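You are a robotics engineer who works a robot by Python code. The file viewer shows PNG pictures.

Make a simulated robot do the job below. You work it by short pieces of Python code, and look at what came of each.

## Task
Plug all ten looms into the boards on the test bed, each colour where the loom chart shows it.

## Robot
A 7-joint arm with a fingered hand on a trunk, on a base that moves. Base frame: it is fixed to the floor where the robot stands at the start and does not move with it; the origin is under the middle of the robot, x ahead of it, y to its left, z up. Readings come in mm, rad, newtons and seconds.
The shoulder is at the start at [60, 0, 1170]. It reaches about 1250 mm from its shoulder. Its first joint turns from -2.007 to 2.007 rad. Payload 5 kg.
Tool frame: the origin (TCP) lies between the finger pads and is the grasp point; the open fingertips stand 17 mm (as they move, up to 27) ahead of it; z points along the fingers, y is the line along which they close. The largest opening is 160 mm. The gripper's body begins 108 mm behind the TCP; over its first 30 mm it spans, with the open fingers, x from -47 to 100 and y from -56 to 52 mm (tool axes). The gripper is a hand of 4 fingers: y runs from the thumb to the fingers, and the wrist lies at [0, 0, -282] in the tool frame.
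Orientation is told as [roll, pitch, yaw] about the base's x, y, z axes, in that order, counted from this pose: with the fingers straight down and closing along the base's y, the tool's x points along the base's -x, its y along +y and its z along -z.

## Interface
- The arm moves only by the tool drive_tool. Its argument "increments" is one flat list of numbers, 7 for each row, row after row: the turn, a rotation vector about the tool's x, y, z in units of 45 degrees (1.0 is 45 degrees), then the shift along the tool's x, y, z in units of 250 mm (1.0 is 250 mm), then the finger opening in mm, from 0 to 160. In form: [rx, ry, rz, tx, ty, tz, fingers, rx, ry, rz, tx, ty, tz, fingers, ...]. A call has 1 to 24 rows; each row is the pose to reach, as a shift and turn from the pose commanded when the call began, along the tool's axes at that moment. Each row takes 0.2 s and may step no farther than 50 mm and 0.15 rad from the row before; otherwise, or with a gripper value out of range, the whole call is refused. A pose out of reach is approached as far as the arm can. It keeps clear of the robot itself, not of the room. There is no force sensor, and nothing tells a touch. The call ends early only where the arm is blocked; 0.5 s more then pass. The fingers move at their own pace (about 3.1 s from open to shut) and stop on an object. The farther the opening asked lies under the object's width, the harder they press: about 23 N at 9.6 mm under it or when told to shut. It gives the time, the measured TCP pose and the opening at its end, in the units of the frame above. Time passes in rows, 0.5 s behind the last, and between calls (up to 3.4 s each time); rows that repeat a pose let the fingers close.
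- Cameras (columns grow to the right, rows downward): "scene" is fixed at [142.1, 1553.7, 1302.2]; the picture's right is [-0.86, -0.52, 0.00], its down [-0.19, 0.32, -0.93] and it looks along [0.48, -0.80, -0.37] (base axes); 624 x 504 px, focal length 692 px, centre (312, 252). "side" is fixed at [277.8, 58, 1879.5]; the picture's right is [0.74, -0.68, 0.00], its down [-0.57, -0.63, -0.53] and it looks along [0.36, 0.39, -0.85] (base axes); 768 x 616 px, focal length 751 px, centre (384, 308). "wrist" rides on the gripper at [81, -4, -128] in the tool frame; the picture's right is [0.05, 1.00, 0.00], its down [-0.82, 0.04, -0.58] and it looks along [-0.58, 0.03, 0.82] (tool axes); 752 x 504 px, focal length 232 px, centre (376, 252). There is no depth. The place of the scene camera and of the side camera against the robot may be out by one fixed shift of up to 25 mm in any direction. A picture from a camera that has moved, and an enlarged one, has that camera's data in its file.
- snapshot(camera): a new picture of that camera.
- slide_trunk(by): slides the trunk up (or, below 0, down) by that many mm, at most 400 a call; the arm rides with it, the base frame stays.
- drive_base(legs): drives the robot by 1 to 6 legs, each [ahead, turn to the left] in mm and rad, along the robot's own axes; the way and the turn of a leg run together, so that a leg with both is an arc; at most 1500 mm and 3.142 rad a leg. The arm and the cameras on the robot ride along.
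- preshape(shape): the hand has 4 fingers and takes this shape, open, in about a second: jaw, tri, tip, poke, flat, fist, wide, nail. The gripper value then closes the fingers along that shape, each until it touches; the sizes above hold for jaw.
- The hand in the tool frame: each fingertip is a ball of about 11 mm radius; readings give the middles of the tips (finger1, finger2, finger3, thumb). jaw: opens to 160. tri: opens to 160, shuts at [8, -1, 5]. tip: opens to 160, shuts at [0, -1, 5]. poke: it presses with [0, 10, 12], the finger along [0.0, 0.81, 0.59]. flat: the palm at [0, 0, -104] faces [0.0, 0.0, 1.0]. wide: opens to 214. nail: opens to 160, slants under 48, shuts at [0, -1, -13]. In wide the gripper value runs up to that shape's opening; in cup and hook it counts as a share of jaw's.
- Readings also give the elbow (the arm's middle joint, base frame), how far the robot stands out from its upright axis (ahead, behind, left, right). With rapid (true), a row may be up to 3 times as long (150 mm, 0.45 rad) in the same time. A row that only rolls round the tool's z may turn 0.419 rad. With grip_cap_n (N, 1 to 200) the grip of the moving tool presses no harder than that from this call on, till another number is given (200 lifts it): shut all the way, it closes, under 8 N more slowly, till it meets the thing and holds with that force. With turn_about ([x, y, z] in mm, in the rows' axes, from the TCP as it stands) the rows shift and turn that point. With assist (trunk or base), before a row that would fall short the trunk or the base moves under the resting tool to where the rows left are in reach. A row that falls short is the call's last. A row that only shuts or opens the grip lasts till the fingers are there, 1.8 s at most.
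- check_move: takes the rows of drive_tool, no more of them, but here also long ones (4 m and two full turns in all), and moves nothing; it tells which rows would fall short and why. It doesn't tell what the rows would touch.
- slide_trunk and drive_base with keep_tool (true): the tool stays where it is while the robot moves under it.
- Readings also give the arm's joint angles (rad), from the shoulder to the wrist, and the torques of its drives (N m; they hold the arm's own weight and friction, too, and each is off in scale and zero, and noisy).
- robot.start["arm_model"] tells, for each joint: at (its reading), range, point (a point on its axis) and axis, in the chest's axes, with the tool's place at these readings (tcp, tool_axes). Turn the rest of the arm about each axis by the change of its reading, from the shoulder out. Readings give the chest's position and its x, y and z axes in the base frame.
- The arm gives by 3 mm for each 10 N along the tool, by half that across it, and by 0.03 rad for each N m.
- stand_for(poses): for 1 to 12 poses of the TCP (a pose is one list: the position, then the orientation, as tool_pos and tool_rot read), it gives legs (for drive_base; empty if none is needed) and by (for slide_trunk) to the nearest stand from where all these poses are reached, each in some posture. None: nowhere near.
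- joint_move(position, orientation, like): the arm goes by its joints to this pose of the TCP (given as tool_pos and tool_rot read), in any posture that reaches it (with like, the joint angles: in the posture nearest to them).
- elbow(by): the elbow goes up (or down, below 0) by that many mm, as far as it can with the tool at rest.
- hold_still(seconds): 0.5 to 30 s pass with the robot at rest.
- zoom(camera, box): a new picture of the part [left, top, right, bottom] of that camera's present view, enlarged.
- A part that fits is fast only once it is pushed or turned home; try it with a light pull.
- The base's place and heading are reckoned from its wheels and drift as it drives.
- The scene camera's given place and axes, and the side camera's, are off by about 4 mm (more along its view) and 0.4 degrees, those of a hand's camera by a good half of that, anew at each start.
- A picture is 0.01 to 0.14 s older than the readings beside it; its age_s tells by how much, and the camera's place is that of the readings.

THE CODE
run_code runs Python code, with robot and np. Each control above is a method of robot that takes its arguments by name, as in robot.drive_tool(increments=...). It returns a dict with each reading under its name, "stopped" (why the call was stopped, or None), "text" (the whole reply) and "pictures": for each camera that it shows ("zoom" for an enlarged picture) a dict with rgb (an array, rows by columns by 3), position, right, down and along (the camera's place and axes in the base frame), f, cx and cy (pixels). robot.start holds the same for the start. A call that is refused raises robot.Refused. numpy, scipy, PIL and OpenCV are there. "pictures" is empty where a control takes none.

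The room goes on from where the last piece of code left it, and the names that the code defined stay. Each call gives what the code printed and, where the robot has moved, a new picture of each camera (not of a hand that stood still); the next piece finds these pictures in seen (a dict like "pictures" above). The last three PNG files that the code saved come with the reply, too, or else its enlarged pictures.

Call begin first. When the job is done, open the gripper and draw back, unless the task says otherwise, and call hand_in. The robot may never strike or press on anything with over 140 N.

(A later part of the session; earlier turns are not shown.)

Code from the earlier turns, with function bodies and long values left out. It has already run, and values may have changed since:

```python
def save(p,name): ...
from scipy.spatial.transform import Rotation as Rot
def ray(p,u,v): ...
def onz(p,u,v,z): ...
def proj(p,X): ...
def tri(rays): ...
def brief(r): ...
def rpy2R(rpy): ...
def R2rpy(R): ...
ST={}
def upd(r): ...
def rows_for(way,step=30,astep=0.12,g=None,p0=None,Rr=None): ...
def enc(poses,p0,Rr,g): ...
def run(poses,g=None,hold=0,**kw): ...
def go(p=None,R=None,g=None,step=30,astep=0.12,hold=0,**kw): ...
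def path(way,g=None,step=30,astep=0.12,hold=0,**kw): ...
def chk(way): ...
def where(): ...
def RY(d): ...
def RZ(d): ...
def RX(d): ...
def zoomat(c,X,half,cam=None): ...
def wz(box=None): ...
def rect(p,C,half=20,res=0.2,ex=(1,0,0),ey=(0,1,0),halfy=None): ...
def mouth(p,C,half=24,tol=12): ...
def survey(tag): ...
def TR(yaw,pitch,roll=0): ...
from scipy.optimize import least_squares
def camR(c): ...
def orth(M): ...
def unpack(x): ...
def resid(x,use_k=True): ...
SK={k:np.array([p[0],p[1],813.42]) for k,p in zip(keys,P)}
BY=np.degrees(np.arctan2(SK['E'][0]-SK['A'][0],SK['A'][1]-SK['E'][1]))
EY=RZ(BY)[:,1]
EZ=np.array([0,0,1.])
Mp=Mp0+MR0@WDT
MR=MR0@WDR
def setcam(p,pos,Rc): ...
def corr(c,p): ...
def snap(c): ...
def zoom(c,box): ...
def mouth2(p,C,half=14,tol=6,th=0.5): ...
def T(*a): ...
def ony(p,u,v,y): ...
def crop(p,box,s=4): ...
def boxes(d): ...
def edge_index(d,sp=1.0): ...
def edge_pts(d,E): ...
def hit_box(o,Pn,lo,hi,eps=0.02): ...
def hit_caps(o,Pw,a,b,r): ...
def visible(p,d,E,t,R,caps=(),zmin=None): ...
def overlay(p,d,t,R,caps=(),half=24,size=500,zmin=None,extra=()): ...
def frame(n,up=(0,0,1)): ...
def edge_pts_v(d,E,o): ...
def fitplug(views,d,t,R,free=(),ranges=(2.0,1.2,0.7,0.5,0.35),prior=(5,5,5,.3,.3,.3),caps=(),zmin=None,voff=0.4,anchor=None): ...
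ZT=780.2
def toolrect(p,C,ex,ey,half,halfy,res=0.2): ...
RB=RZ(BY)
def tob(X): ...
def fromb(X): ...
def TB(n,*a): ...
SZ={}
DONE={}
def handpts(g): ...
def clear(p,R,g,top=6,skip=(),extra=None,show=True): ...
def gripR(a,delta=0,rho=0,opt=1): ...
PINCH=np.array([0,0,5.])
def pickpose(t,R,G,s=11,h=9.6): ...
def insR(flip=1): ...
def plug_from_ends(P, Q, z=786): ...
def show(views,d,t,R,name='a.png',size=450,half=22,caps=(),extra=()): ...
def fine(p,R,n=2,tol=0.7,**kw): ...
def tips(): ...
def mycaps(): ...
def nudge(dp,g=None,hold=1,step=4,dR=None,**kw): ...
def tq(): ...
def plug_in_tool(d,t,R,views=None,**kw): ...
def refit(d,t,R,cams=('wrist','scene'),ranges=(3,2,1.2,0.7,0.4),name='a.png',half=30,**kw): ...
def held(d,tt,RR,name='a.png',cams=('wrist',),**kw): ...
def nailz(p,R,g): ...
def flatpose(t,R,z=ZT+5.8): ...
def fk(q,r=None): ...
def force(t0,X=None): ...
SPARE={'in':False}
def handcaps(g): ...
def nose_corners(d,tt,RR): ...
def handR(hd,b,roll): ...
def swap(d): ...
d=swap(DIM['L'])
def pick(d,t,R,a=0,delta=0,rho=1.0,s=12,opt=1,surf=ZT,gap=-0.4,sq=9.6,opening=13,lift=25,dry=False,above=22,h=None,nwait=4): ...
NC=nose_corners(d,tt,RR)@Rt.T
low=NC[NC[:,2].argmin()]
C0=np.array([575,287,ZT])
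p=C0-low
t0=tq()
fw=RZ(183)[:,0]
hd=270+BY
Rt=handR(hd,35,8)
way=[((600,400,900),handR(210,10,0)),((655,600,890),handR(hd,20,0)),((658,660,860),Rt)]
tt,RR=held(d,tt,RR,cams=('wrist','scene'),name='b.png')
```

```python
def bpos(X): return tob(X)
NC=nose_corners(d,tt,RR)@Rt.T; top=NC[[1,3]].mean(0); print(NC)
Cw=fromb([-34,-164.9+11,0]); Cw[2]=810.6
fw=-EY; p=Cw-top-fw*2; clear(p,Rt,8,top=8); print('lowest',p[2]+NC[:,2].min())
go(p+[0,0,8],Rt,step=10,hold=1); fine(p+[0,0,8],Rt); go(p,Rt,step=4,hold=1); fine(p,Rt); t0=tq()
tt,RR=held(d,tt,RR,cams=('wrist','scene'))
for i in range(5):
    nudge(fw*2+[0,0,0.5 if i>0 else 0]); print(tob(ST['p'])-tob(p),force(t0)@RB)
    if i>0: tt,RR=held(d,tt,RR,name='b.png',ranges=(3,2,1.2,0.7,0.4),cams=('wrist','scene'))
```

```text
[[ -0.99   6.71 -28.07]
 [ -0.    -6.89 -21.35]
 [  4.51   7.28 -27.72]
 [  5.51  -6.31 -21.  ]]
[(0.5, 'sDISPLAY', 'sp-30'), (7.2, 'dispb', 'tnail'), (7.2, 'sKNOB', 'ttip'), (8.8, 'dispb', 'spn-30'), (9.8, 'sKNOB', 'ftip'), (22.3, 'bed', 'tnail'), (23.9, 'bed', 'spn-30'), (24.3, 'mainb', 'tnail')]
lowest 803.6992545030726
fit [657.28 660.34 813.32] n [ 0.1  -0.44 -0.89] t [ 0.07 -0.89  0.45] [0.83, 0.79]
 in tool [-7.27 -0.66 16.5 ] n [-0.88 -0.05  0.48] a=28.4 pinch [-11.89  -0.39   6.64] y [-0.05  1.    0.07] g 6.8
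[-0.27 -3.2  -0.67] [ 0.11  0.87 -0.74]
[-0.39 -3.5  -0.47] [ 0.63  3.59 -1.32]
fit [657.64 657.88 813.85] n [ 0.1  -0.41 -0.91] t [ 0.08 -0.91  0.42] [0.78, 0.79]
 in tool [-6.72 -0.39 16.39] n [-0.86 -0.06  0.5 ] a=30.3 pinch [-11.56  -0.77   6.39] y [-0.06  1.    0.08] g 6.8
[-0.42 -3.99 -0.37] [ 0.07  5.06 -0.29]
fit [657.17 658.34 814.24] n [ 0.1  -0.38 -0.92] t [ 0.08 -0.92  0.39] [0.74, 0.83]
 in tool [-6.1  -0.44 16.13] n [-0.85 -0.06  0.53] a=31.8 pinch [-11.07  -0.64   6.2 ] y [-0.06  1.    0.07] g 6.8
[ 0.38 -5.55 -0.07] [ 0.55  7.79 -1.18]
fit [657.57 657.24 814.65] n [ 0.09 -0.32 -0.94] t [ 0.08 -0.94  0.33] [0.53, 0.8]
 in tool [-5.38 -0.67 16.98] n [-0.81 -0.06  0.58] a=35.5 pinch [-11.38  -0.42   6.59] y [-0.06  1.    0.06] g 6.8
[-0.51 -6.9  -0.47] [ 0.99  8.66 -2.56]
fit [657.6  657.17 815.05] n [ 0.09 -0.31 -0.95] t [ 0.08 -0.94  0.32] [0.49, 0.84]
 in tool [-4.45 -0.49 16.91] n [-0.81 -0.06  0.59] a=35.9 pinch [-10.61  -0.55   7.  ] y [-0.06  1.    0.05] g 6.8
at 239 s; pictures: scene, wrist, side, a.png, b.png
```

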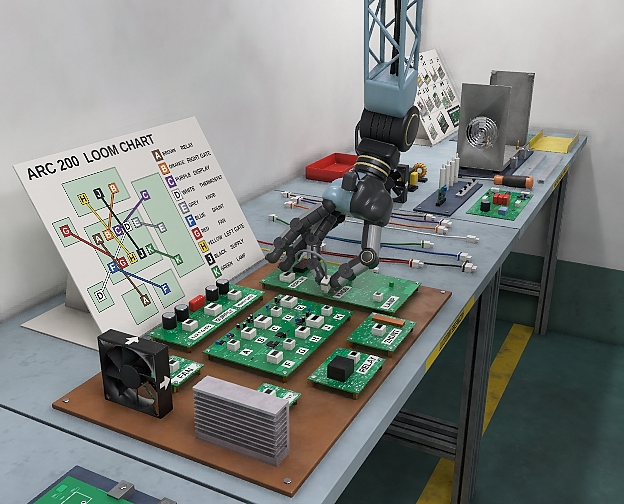

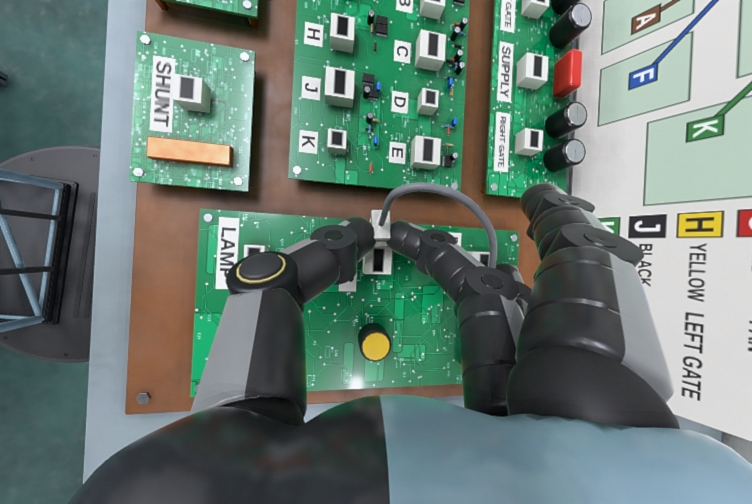

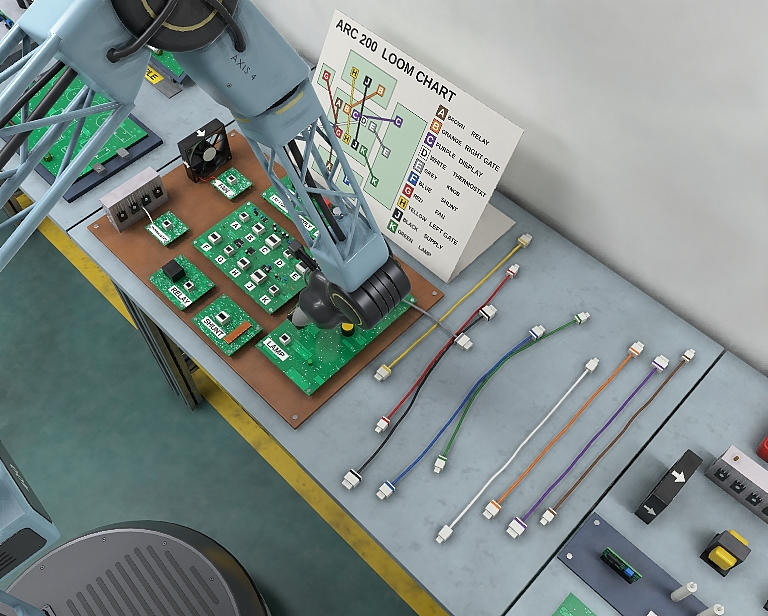

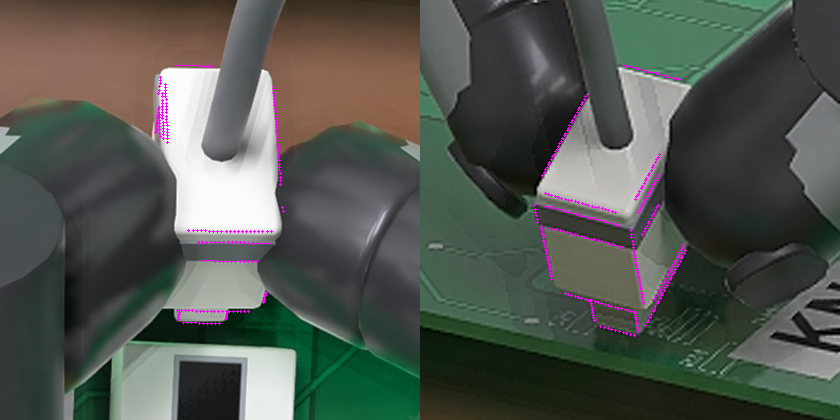

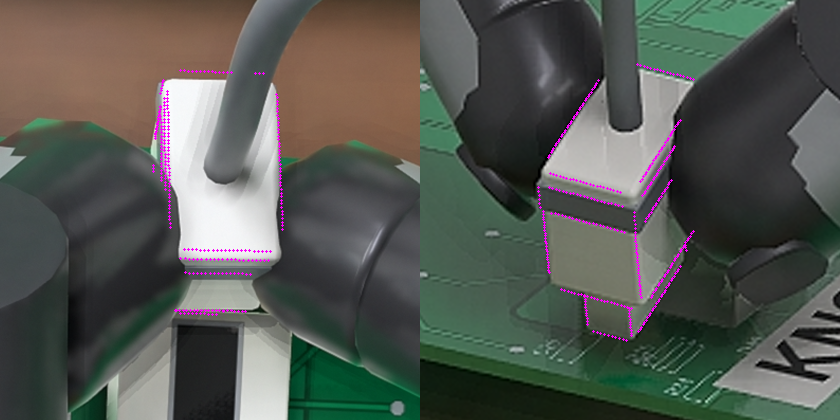

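```python
def multi(d,tt,RR,das=(0,6,12,18),cams=('wrist','scene'),name='a.png',ranges=(2,1.2,0.7,0.4)):
    """fit from several starts turned about the pinch axis"""
    t=ST['p']+ST['R']@tt; V=[zoomat(c,t,30) for c in cams]; caps=mycaps(); w=V[0]; best=None
    for da in das:
        Q=RY(da); t1=w['tp']+w['tR']@(PINCH+Q@(tt-PINCH)); R1=w['tR']@Q@RR
        _,t2,R2,q=fitplug(V,d,t1,R1,ranges=ranges,caps=caps,voff=[0.5 if c=='wrist' else 0.25 for c in cams],prior=(2,2,2,.15,.15,.15))
        if best is None or sum(q)>best[0]: best=(sum(q),t2,R2,q,ST['OF'].copy())
    _,t,R,q,OF=best; ST['V']=V; ST['OF']=OF; ST['plug']=(t,R)
    if name: save(np.hstack([overlay(p,d,t+of,R,size=420,half=24,caps=caps) for p,of in zip(V,OF)]),name)
    tt=w['tR'].T@(t+OF[0]-w['tp']); RR=w['tR'].T@R
    print('bed',tob(t),'n',R[:,0]@RB,q,'a=%.1f'%np.degrees(np.arctan2(RR[2,0],-RR[0,0])),'pinch',RR.T@(PINCH-tt),'y',RR[1,:],'g',ST['r']['grip_width'])
    return tt,RR
tt,RR=multi(d,tt,RR,das=(0,5,10))
nudge([0,0,0],hold=4,grip_cap_n=8); print(tob(ST['p'])-tob(p),force(t0)@RB,tips()[0])
tt,RR=multi(d,tt,RR,name='b.png')
```

```text
bed [ -35.08 -145.98  814.99] n [ 0.07 -0.32 -0.95] [0.57, 0.85] a=35.9 pinch [-10.8   -0.63   7.03] y [-0.06  1.    0.05] g 6.8
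[ 0.81 -9.79  0.33] [ 0.4   3.75 -0.88] [29.9 94.4  3.4]
bed [ -35.18 -146.56  815.29] n [ 0.07 -0.18 -0.98] [0.77, 0.81] a=44.2 pinch [-11.78  -0.48   7.5 ] y [-0.07  1.    0.05] g 6.1
at 240 s; pictures: scene, wrist, side, a.png, b.png
```

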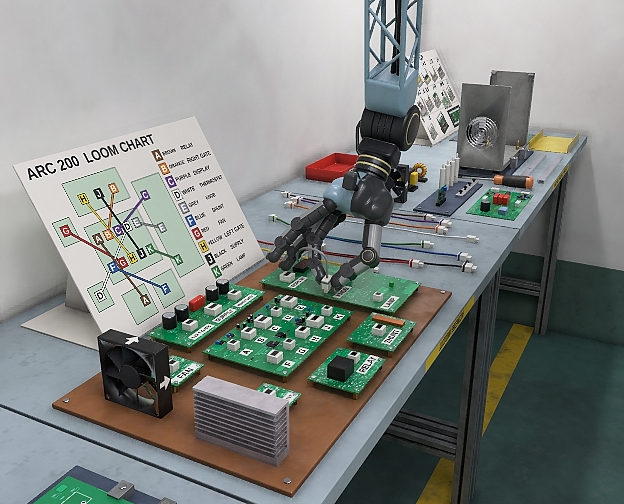

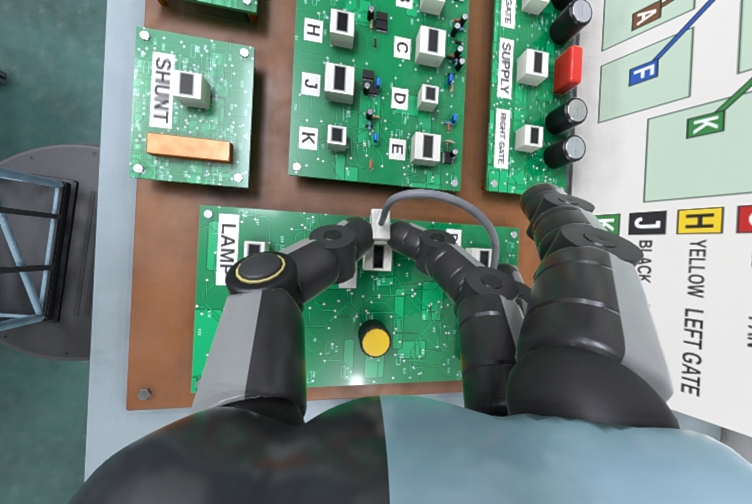

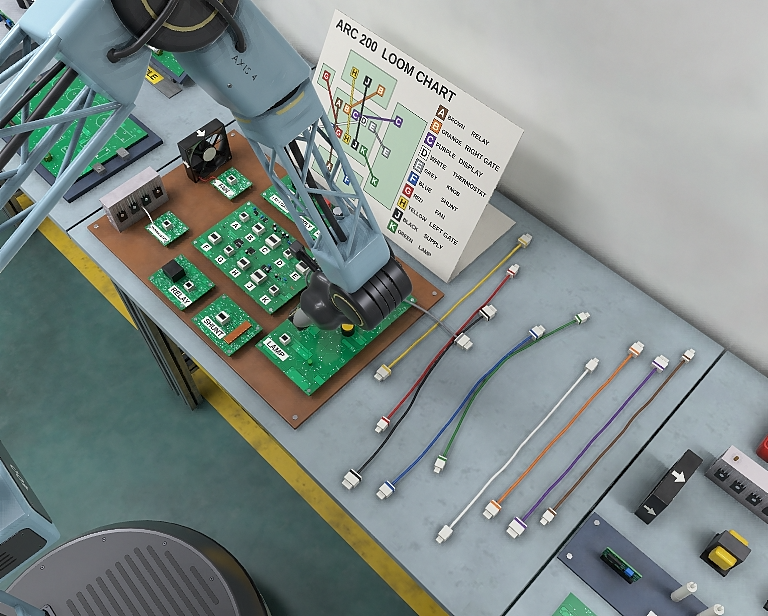

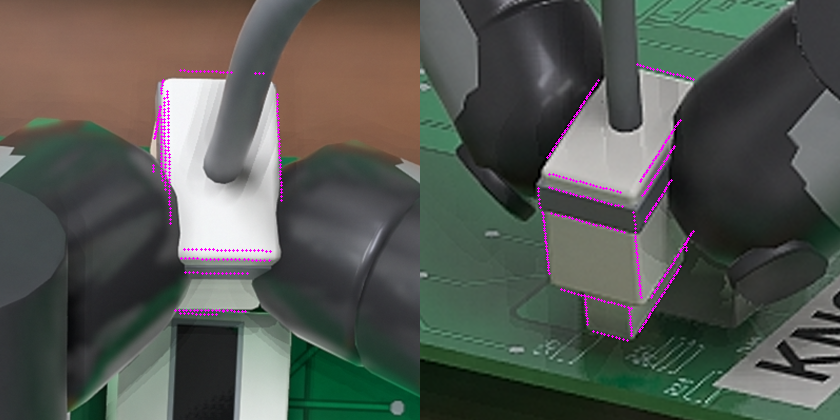

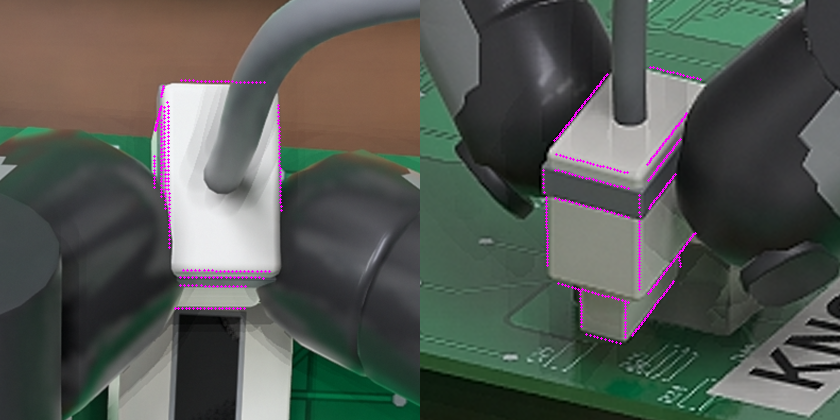

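```python
def turn(Rn,dp=(0,0,0),astep=0.05,**kw):
    """turn about the pinch"""
    c=ST['p']+ST['R']@PINCH+np.array(dp,float); return go(c-Rn@PINCH,Rn,astep=astep,step=3,hold=1,**kw)
def drot(Ra,Rb): return Rb@Ra.T@ST['R']
Rprev=Rt
for b,rl,adv in ((22,6.5,1.5),(8,5,1.0)):
    Rn=handR(hd,b,rl); turn(drot(Rprev,Rn),fw*adv); Rprev=Rn
    Q=RY(12); tt=PINCH+Q@(tt-PINCH); RR=Q@RR
    tt,RR=multi(d,tt,RR,das=(-5,0,5),name='b.png' if b<10 else 'a.png')
```

```text
bed [ -34.42 -147.19  816.51] n [ 0.05 -0.02 -1.  ] [0.76, 0.9] a=66.8 pinch [-10.7   -0.69   7.96] y [-0.06  1.   -0.  ] g 4.6
bed [ -33.75 -147.92  815.95] n [ 0.01  0.03 -1.  ] [0.65, 0.74] a=83.6 pinch [-11.58  -1.1    8.41] y [-0.07  1.   -0.01] g 3.8
at 244 s; pictures: scene, wrist, side, a.png, b.png
```

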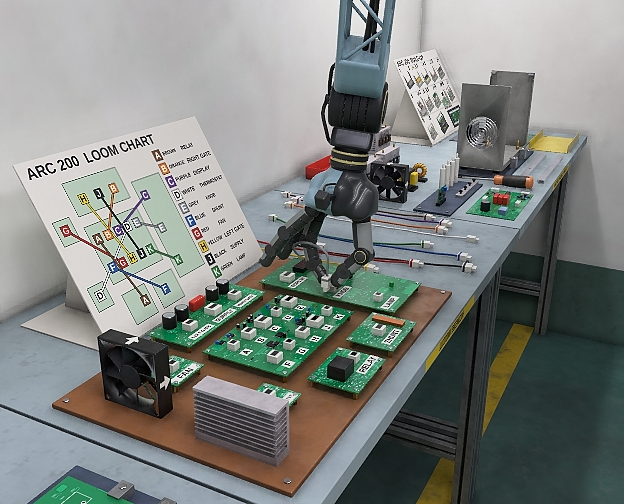

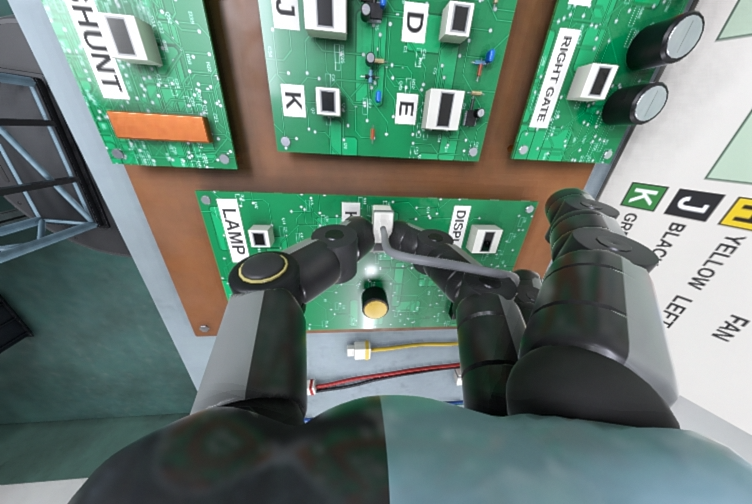

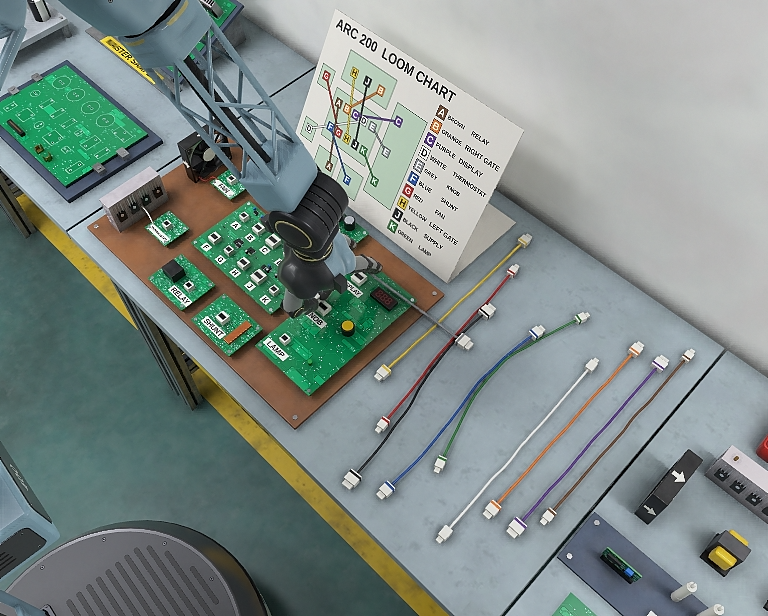

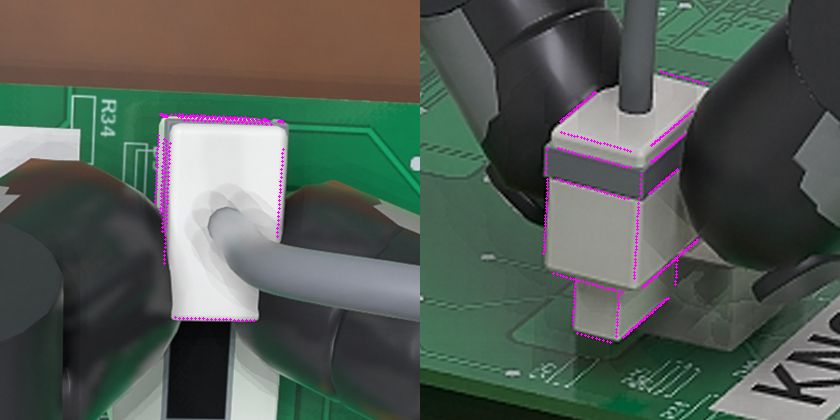

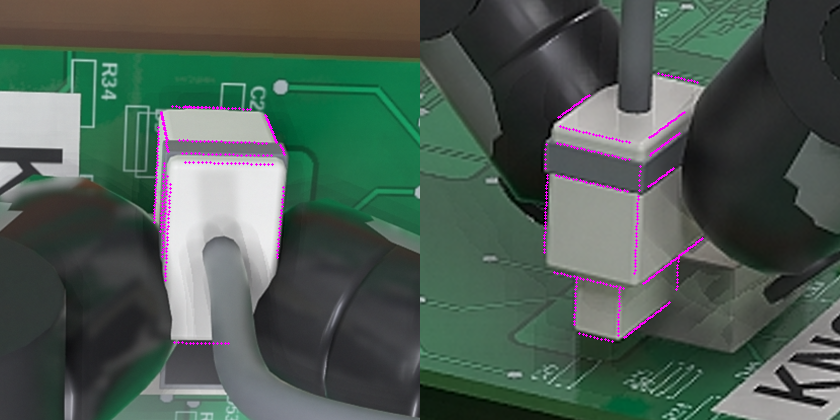

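```python
nudge(-fw*6,step=3,grip_cap_n=12); nudge([0,0,12],step=5)
tt,RR=multi(d,tt,RR,das=(-8,-3,2))
def sockR(R):
    """upright plug frame nearest to R"""
    best=None
    for k in range(4):
        w=RZ(BY+90*k)[:,0]; Q=np.stack([-EZ,w,np.cross(-EZ,w)],1); e=np.trace(Q.T@R)
        if best is None or e>best[0]: best=(e,Q)
    return best[1]
def align(k,hgt,tt,RR,step=5):
    """shoulder hgt above the socket top, from the last fit"""
    t,R=ST['plug']; Q=sockR(R); dR=Q@R.T; tgt=SK[k]+[0,0,hgt]
    pn=tgt+dR@(ST['p']-t); go(pn,dR@ST['R'],step=step,astep=0.05,hold=1)
align('KNOB',12,tt,RR)
tt,RR=multi(d,tt,RR,das=(-3,2),name='b.png'); print(tob(SK['KNOB']),tips())
```

```text
bed [ -34.15 -141.75  828.  ] n [ 0.01 -0.03 -1.  ] [0.68, 0.8] a=80.1 pinch [-11.74  -1.38   8.2 ] y [-0.07  1.    0.  ] g 4.2
bed [ -34.29 -163.61  825.95] n [ 0.01  0.   -1.  ] [0.79, 0.79] a=79.9 pinch [-11.39  -1.4    8.3 ] y [-0.06  1.    0.  ] g 4.2
[ -33.99 -164.86  813.42] [[ 29.8  99.6   3.3]
 [ -0.4  12.2   5. ]
 [-29.9  99.1   1.9]
 [ -0.3 -14.1   3.5]]
at 248 s; pictures: scene, wrist, side, a.png, b.png
```

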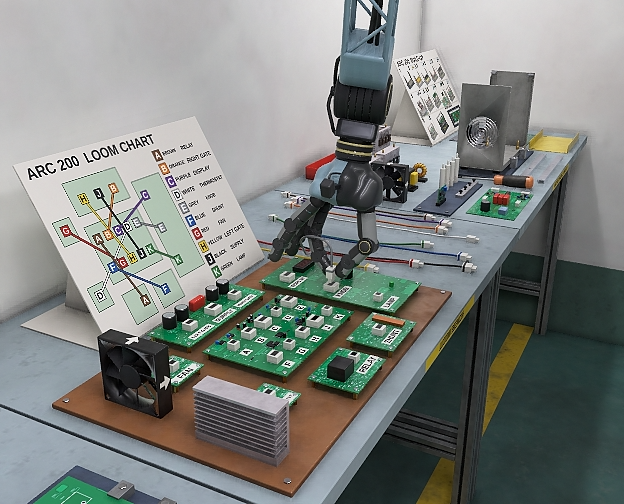

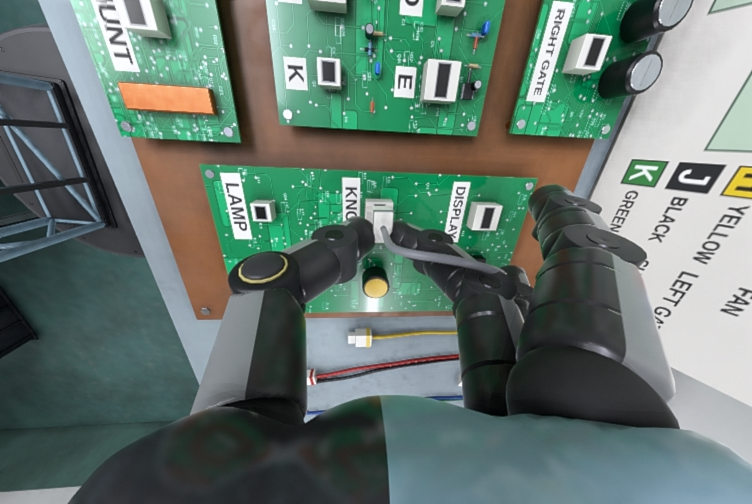

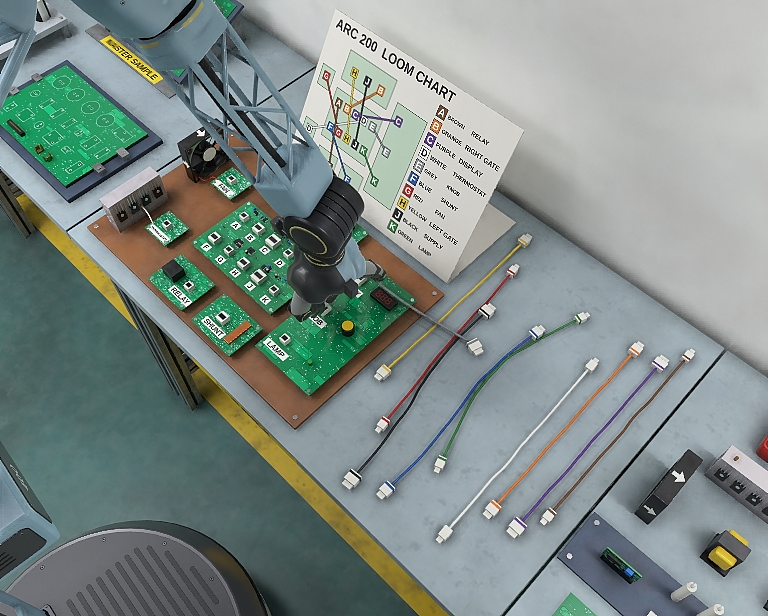

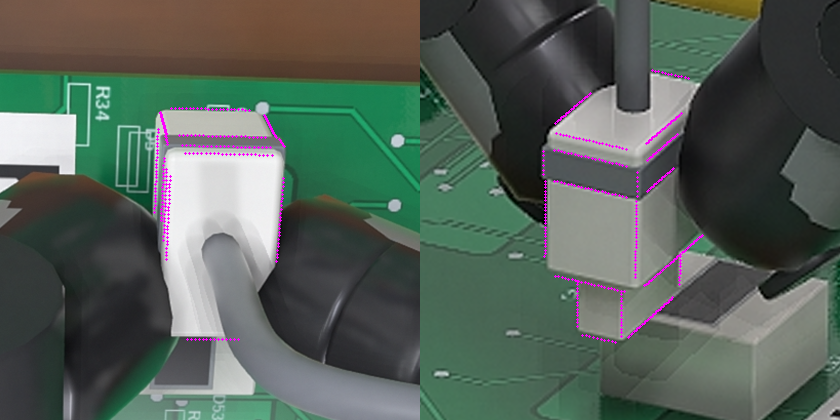

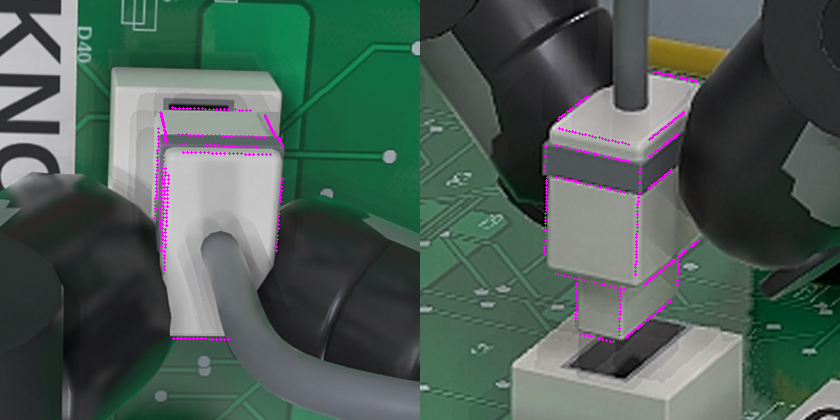

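```python
WFIX={}
_corr=corr
def corr(c,p):
    p=_corr(c,p)
    if c=='wrist' and WFIX.get('t')==ST['r']['time']:
        setcam(p,WFIX['pos'],WFIX['R']); p['tR']=WFIX['R']@MR.T; p['tp']=WFIX['pos']-p['tR']@Mp
    return p
def handall(g=None):
    g=ST['r']['grip_width'] if g is None else g
    SPARE['in']=tips()[0][1]<110
    return [(ST['p']+ST['R']@a,ST['p']+ST['R']@b,r) for k,(a,b,r) in handcaps(g).items() if not k.startswith(('cam','wrist','box'))]
def locate(nmax=5,skip=()):
    WFIX.clear(); full=snap('wrist'); caps=handall(); c=[]
    for k,C in SK.items():
        if k in DONE or k in skip: continue
        v=C-full['position']; 
        if v@full['along']<30: continue
        uv=proj(full,C)
        if not(30<uv[0]<720 and 25<uv[1]<385) or -v[2]/np.linalg.norm(v)<0.3: continue
        if any(hit_caps(full['position'],C[None],a,b,r+6)[0] for a,b,r in caps): continue
        c.append((np.linalg.norm(C-ST['p']),k))
    ob=[]
    for _,k in sorted(c):
        zz=zoomat('wrist',SK[k],35,cam=full); b=mouth(zz,SK[k],tol=4)
        if b is None or abs(b[2]/{'L':118,'M':92,'S':62.5}[SZ[k]]-1)>0.12: continue
        ob.append((k,(proj(zz,b[1])-[zz['cx'],zz['cy']])/zz['f']))
        if len(ob)>=nmax: break
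    if len(ob)==0: print('locate: none'); return False
    Rc=camR(full); Pc=ST['p']
    def pose(x):
        Q=Rot.from_rotvec(x[3:]).as_matrix(); return Pc+Q@(full['position']-Pc)+x[:3],Q@Rc
    def rs(x):
        pos,Rn=pose(x); out=[]
        for k,xn in ob:
            v=Rn.T@(SK[k]-pos); out+=list((v[:2]/v[2]-xn)*v[2]/0.03)
        return np.r_[out,x[:3]/0.5,x[3:]/0.0015]
    s=least_squares(rs,np.zeros(6),loss='soft_l1',x_scale=[1,1,1,.003,.003,.003])
    pos,Rn=pose(s.x); WFIX.update(t=ST['r']['time'],pos=pos,R=Rn,n=len(ob))
    print('locate',[k for k,_ in ob],s.x[:3],'res %.2f'%(np.abs(rs(s.x)[:-6]).max()*0.03)); return True
def multi(d,tt,RR,das=(0,),cams=('wrist','scene'),name='a.png',ranges=(2,1.2,0.7,0.4),prior=(2,2,2,.15,.15,.15)):
    t=ST['p']+ST['R']@tt; V=[zoomat(c,t,30) for c in cams]; caps=mycaps(); w=V[0]; best=None
    fx=WFIX.get('t')==ST['r']['time']
    for da in das:
        Q=RY(da); t1=w['tp']+w['tR']@(PINCH+Q@(tt-PINCH)); R1=w['tR']@Q@RR
        _,t2,R2,q=fitplug(V,d,t1,R1,ranges=ranges,caps=caps,voff=[(0.08 if fx else 0.5) if c=='wrist' else 0.08 for c in cams],prior=prior)
        if best is None or sum(q)>best[0]: best=(sum(q),t2,R2,q,ST['OF'].copy())
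    _,t,R,q,OF=best; ST['V']=V; ST['OF']=OF; ST['plug']=(t,R); ST['fq']=q
    if name: save(np.hstack([overlay(p,d,t+of,R,size=420,half=24,caps=caps) for p,of in zip(V,OF)]),name)
    tt=w['tR'].T@(t+OF[0]-w['tp']); RR=w['tR'].T@R
    print('bed',tob(t),'n',R[:,0]@RB,q,'a=%.1f'%np.degrees(np.arctan2(RR[2,0],-RR[0,0])),'pinch',RR.T@(PINCH-tt),'y',RR[1,:],'g',ST['r']['grip_width'])
    return tt,RR
def noseerr(k,d):
    t,R=ST['plug']; e=(t+R[:,0]*d['l']-SK[k])@RB; Q=sockR(R); rv=np.degrees(Rot.from_matrix(R@Q.T).as_rotvec()@RB)
    print('  nose from mouth',e,'turn',rv); return e
locate(); tt,RR=multi(d,tt,RR); e=noseerr('KNOB',d)
nudge(RB@[-e[0],-e[1],-(e[2]-1.5)]); locate(); tt,RR=multi(d,tt,RR,name='b.png'); e=noseerr('KNOB',d)
```

```text
locate ['LAMP', 'DISPLAY', 'K', 'E', 'RGATE'] [-0.25 -1.02 -0.06] res 0.03
bed [ -34.04 -164.2   825.73] n [ 0.01  0.   -1.  ] [0.76, 0.77] a=79.9 pinch [-11.33  -1.37   8.3 ] y [-0.06  1.    0.  ] g 4.2
  nose from mouth [0.05 0.67 4.26] turn [ 0.05 -0.68 -0.03]
locate ['LAMP', 'DISPLAY', 'K', 'E', 'RGATE'] [-0.77 -0.2   0.7 ] res 0.03
bed [ -34.84 -164.64  822.71] n [ 0.01  0.   -1.  ] [0.84, 0.84] a=80.2 pinch [-11.42  -1.39   8.26] y [-0.06  1.    0.  ] g 4.2
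  nose from mouth [-0.75  0.26  1.24] turn [ 0.28 -0.68  0.08]
at 249 s; pictures: scene, wrist, side, a.png, b.png
```

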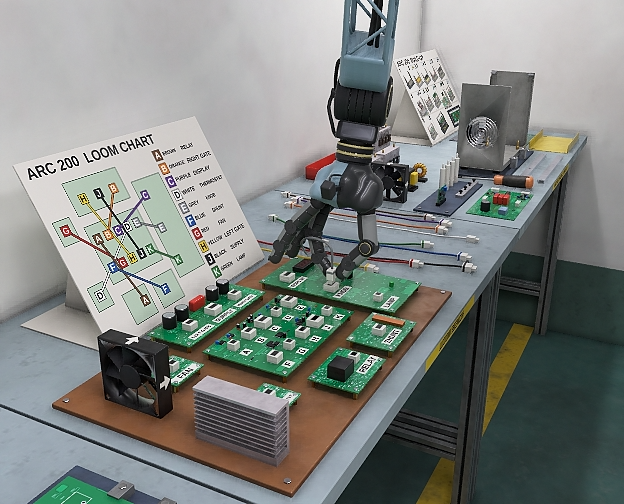

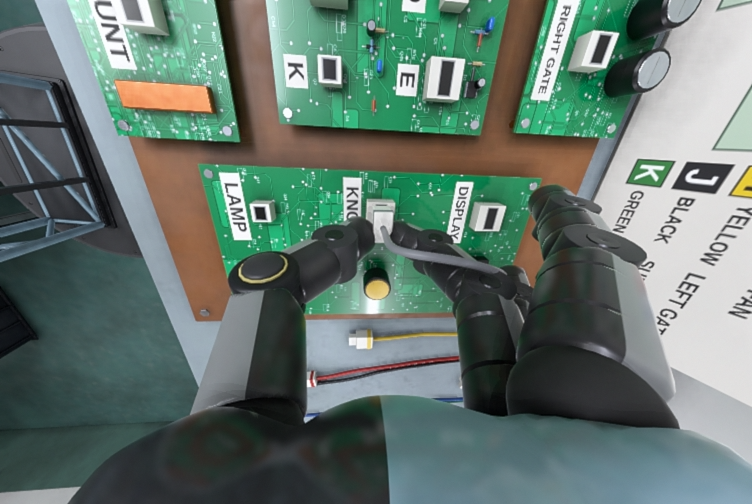

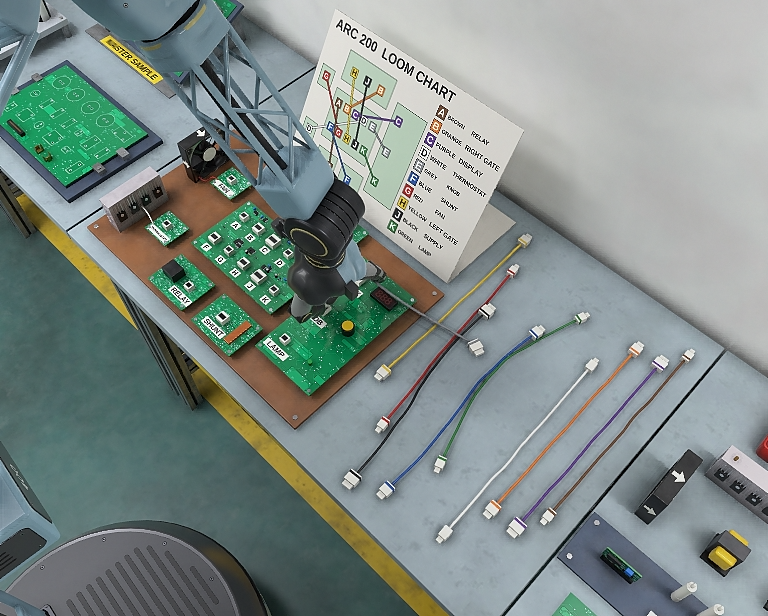

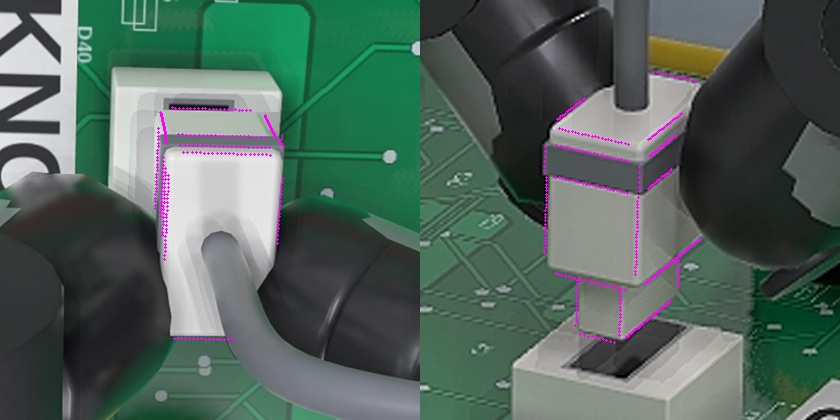

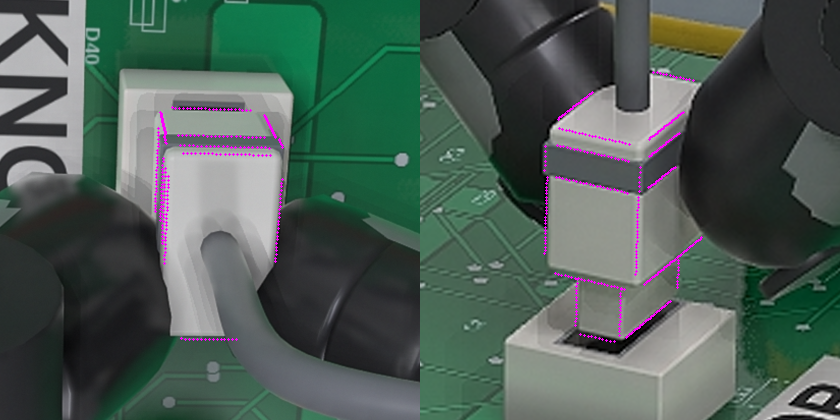

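```python
nudge(RB@[-e[0]*0.8,-e[1]*0.8,0]); locate(3); tt,RR=multi(d,tt,RR); e=noseerr('KNOB',d); t0=tq()
for i in range(3):
    nudge(RB@[-e[0]*0.5,-e[1]*0.5,-2.2]); locate(3); tt,RR=multi(d,tt,RR,name='b.png'); e=noseerr('KNOB',d); F=force(t0)@RB; print('F',F)
    if F[2]>6: break
```

```text
locate ['LAMP', 'DISPLAY', 'K'] [-0.58  0.59 -0.1 ] res 0.00
bed [ -34.14 -165.48  822.43] n [ 0.01  0.01 -1.  ] [0.81, 0.8] a=80.2 pinch [-11.5   -1.38   8.24] y [-0.06  1.    0.  ] g 4.2
  nose from mouth [-0.05 -0.58  0.96] turn [ 0.3  -0.66 -0.05]
locate ['LAMP', 'DISPLAY', 'K'] [-1.13 -0.   -0.34] res 0.00
bed [ -33.89 -165.31  821.41] n [ 0.01  0.01 -1.  ] [0.82, 0.88] a=80.3 pinch [-11.3   -1.38   8.28] y [-0.06  1.    0.  ] g 4.2
  nose from mouth [ 0.19 -0.39 -0.06] turn [ 0.46 -0.65 -0.02]
F [-0.81 -0.16  2.54]
locate ['LAMP', 'DISPLAY', 'K'] [-0.19  0.66 -0.76] res 0.01
bed [ -33.8  -164.68  819.75] n [ 0.02 -0.   -1.  ] [0.75, 0.78] a=79.8 pinch [-10.77  -1.68   8.14] y [-0.05  1.    0.01] g 4.7
  nose from mouth [ 0.33  0.17 -1.72] turn [-0.08 -1.02  0.26]
F [-0.   -0.82  3.32]
locate ['LAMP', 'DISPLAY', 'K'] [-0.62 -0.39  0.08] res 0.00
bed [ -33.64 -165.    819.19] n [ 0.02  0.06 -1.  ] [0.76, 0.71] a=83.3 pinch [-10.18  -1.45   7.93] y [-0.05  1.    0.01] g 5.2
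  nose from mouth [ 0.53  0.34 -2.27] turn [ 3.36 -1.33  0.54]
F [-0.04 -1.78  4.91]
at 252 s; pictures: scene, wrist, side, a.png, b.png
```

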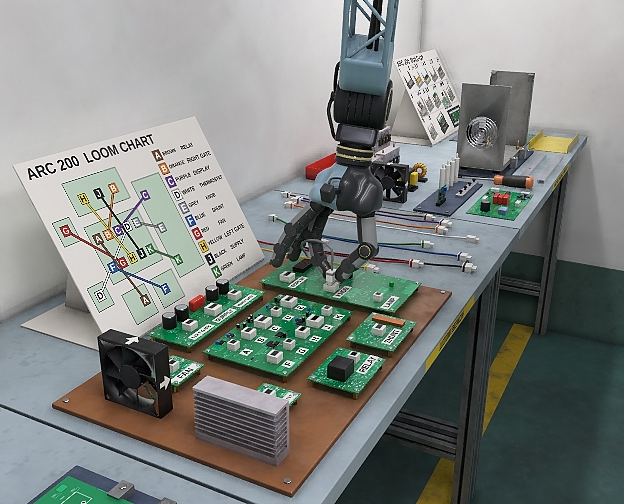

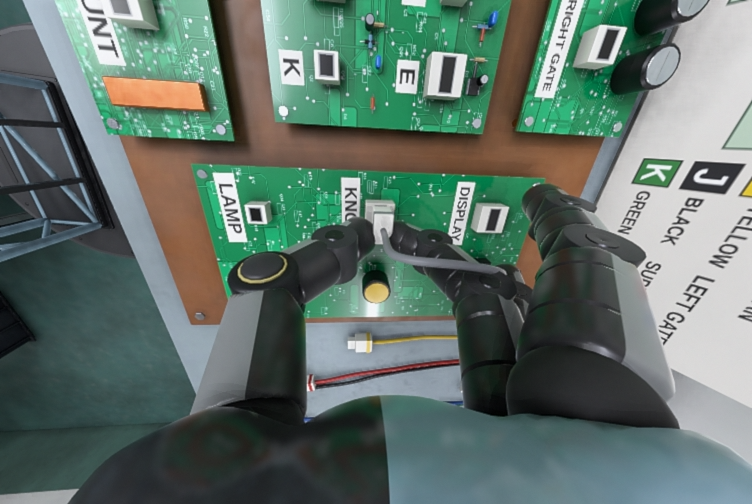

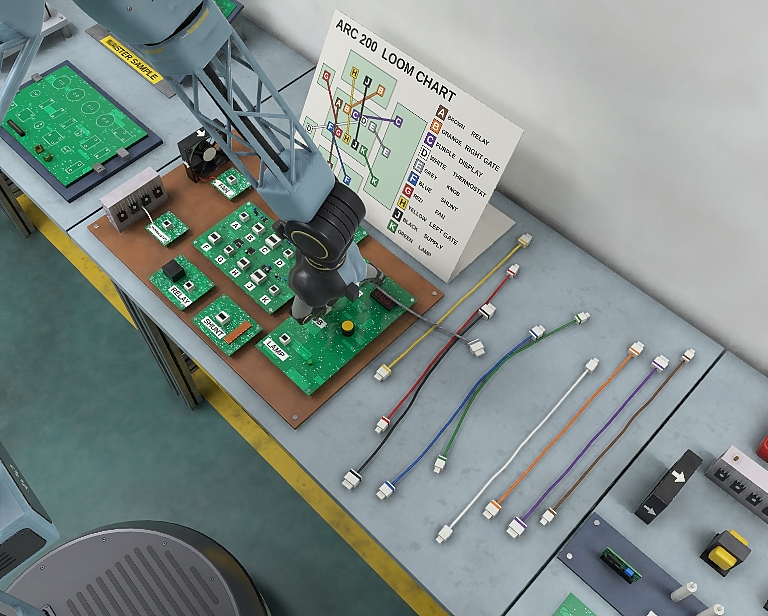

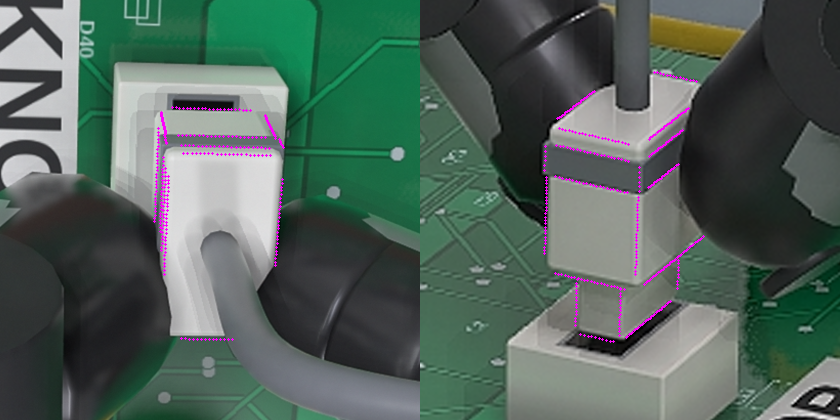

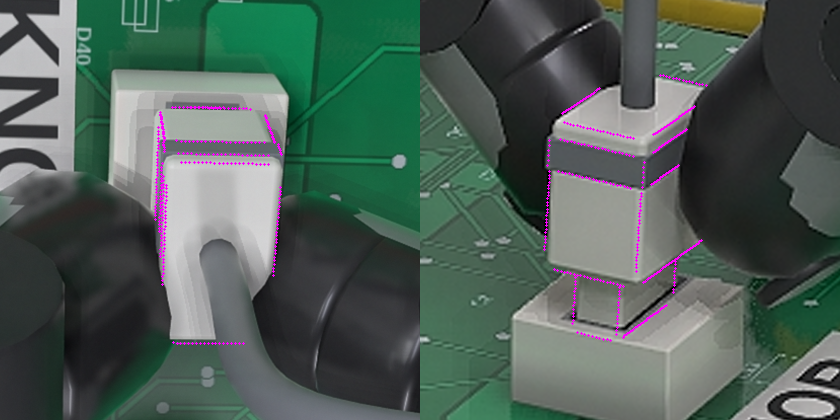

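```python
nudge([0,0,0],hold=2,grip_cap_n=22)
for i in range(5):
    t_,R_=ST['plug']; back=(t_-R_[:,0]*11-SK['KNOB'])@RB
    nudge(RB@[-back[0]*0.6,-back[1]*0.6,-2.2]); locate(3); tt,RR=multi(d,tt,RR,name='b.png'); e=noseerr('KNOB',d); F=force(t0)@RB; print('F',F)
    if F[2]>20 or e[2]<-7.7 or min(ST['fq'])<0.4: break
```

```text
locate ['LAMP', 'DISPLAY', 'K'] [-1.51  0.12  1.1 ] res 0.01
bed [ -33.48 -165.17  819.01] n [ 0.02  0.07 -1.  ] [0.58, 0.73] a=83.8 pinch [-9.61 -1.87  7.89] y [-0.05  1.    0.01] g 4.8
  nose from mouth [ 0.7   0.24 -2.44] turn [ 3.94 -1.35  0.67]
F [ 0.37 -2.37  6.56]
locate ['LAMP', 'DISPLAY', 'K'] [-0.58 -0.52  0.02] res 0.01
bed [ -33.44 -165.41  818.59] n [ 0.02  0.11 -0.99] [0.78, 0.69] a=86.1 pinch [-9.38 -1.91  7.8 ] y [-0.06  1.    0.  ] g 5.4
  nose from mouth [ 0.7   0.32 -2.83] turn [ 6.21 -1.06  0.43]
F [-0.92 -5.04 10.74]
locate ['LAMP', 'DISPLAY', 'K'] [ 0.12 -0.6  -0.18] res 0.00
bed [ -33.49 -164.97  816.38] n [ 0.02  0.05 -1.  ] [0.71, 0.67] a=82.6 pinch [-9.12 -1.95  7.76] y [-0.06  1.    0.01] g 5.2
  nose from mouth [ 0.64  0.27 -5.08] turn [ 2.69 -0.97  0.66]
F [ 0.41 -5.8  10.73]
locate ['LAMP', 'DISPLAY', 'K'] [-0.23  0.05 -0.76] res 0.01
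bed [ -33.45 -165.05  815.83] n [ 0.02  0.04 -1.  ] [0.81, 0.64] a=82.5 pinch [-9.44 -1.91  7.65] y [-0.06  1.    0.01] g 5.3
  nose from mouth [ 0.68  0.17 -5.63] turn [ 2.52 -0.97  0.66]
F [ 0.5  -6.19 15.09]
locate ['LAMP', 'DISPLAY', 'K'] [-0.19 -0.77  0.09] res 0.01
bed [ -33.42 -165.01  815.69] n [ 0.02  0.04 -1.  ] [0.78, 0.63] a=82.5 pinch [-9.31 -1.82  7.67] y [-0.06  1.    0.02] g 5.8
  nose from mouth [ 0.72  0.19 -5.77] turn [ 2.44 -1.04  0.88]
F [ 0.23 -5.84 20.55]
at 256 s; pictures: scene, wrist, side, b.png
```

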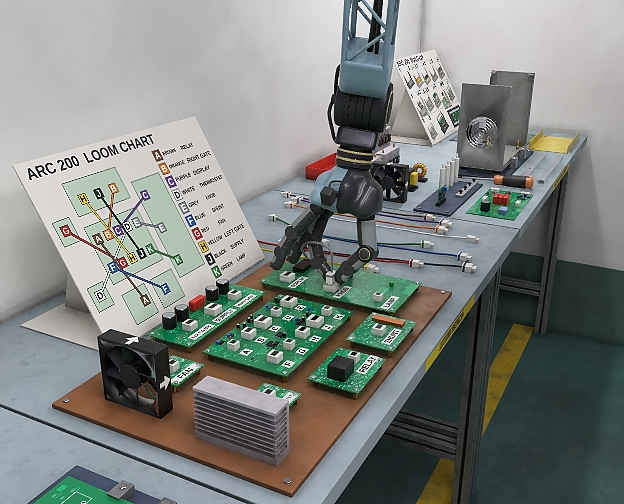

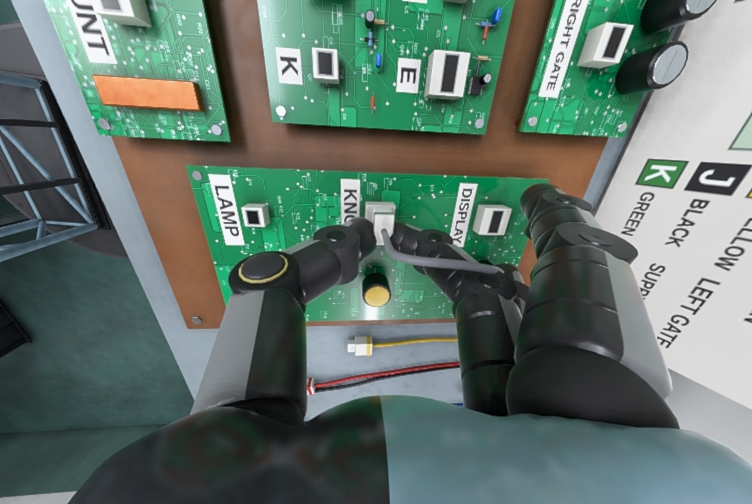

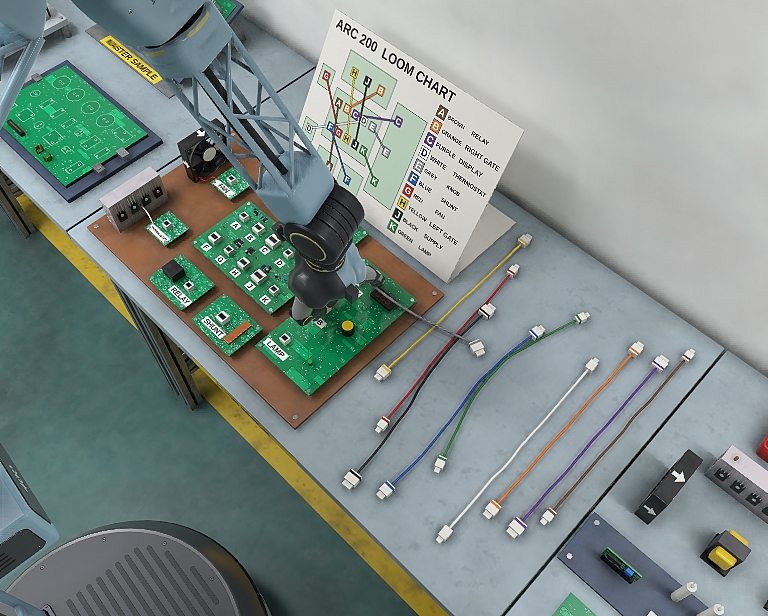

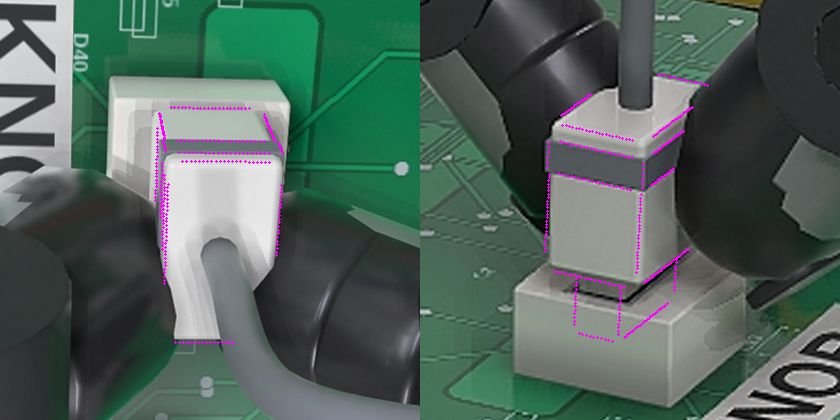

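```python
nudge(RB@[0,-2,7],step=3); print(force(t0)@RB)
nudge([0,0,0],g=22,hold=3)
t,R=ST['plug']; locate(3); t,R=refit(d,t,R,ranges=(2,1.2,0.7,0.4),zmin=813.6); ST['plug']=(t,R); noseerr('KNOB',d)
Q=sockR(R); G=gripR(90,0,0); Rt=Q@G; 
Rt=Rt@RX(3.5); print(Rt.round(2)); 
p=t+[0,0,13.5]-Rt@PINCH; SPARE['in']=True; clear(p-[0,0,2.5],Rt,8)
go(p,Rt,step=4,astep=0.05,hold=1); fine(p,Rt); 
nudge([0,0,0],g=1.5,hold=6,grip_cap_n=200); t0=tq()
tt,RR=ST['R'].T@(t-ST['p']),ST['R'].T@R
locate(3); tt,RR=multi(d,tt,RR,name='b.png'); e=noseerr('KNOB',d)
```

```text
[ 1.23 -2.4   3.51]
locate ['LAMP', 'DISPLAY', 'K'] [-0.89 -0.51 -0.33] res 0.00
fit [660.11 638.23 815.63] n [ 0.03  0.   -1.  ] t [ 0.06 -1.   -0.  ] [0.68, 0.88]
  nose from mouth [ 0.37 -0.05 -5.83] turn [ 0.11 -1.59 -0.28]
[[-0.06  1.   -0.06]
 [ 1.    0.06 -0.  ]
 [ 0.   -0.06 -1.  ]]
[(1.4, 'sKNOB', 'fnail'), (1.6, 'disp', 'sp-30'), (2.1, 'sKNOB', 'ftip'), (3.4, 'disp', 'spn-30'), (5.1, 'dispb', 'spn-30'), (5.1, 'dispb', 'spn30')]
locate ['DISPLAY', 'LAMP', 'E'] [-1.35  0.42 -0.38] res 0.02
bed [ -34.06 -164.53  815.93] n [-0.06 -0.04 -1.  ] [0.69, 0.65] a=87.5 pinch [-11.33  -0.84   0.41] y [-0.  1. -0.] g 6.7
  nose from mouth [-0.57  0.03 -5.52] turn [-2.14  3.58  0.12]
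at 264 s; pictures: scene, wrist, side, a.png, b.png
```

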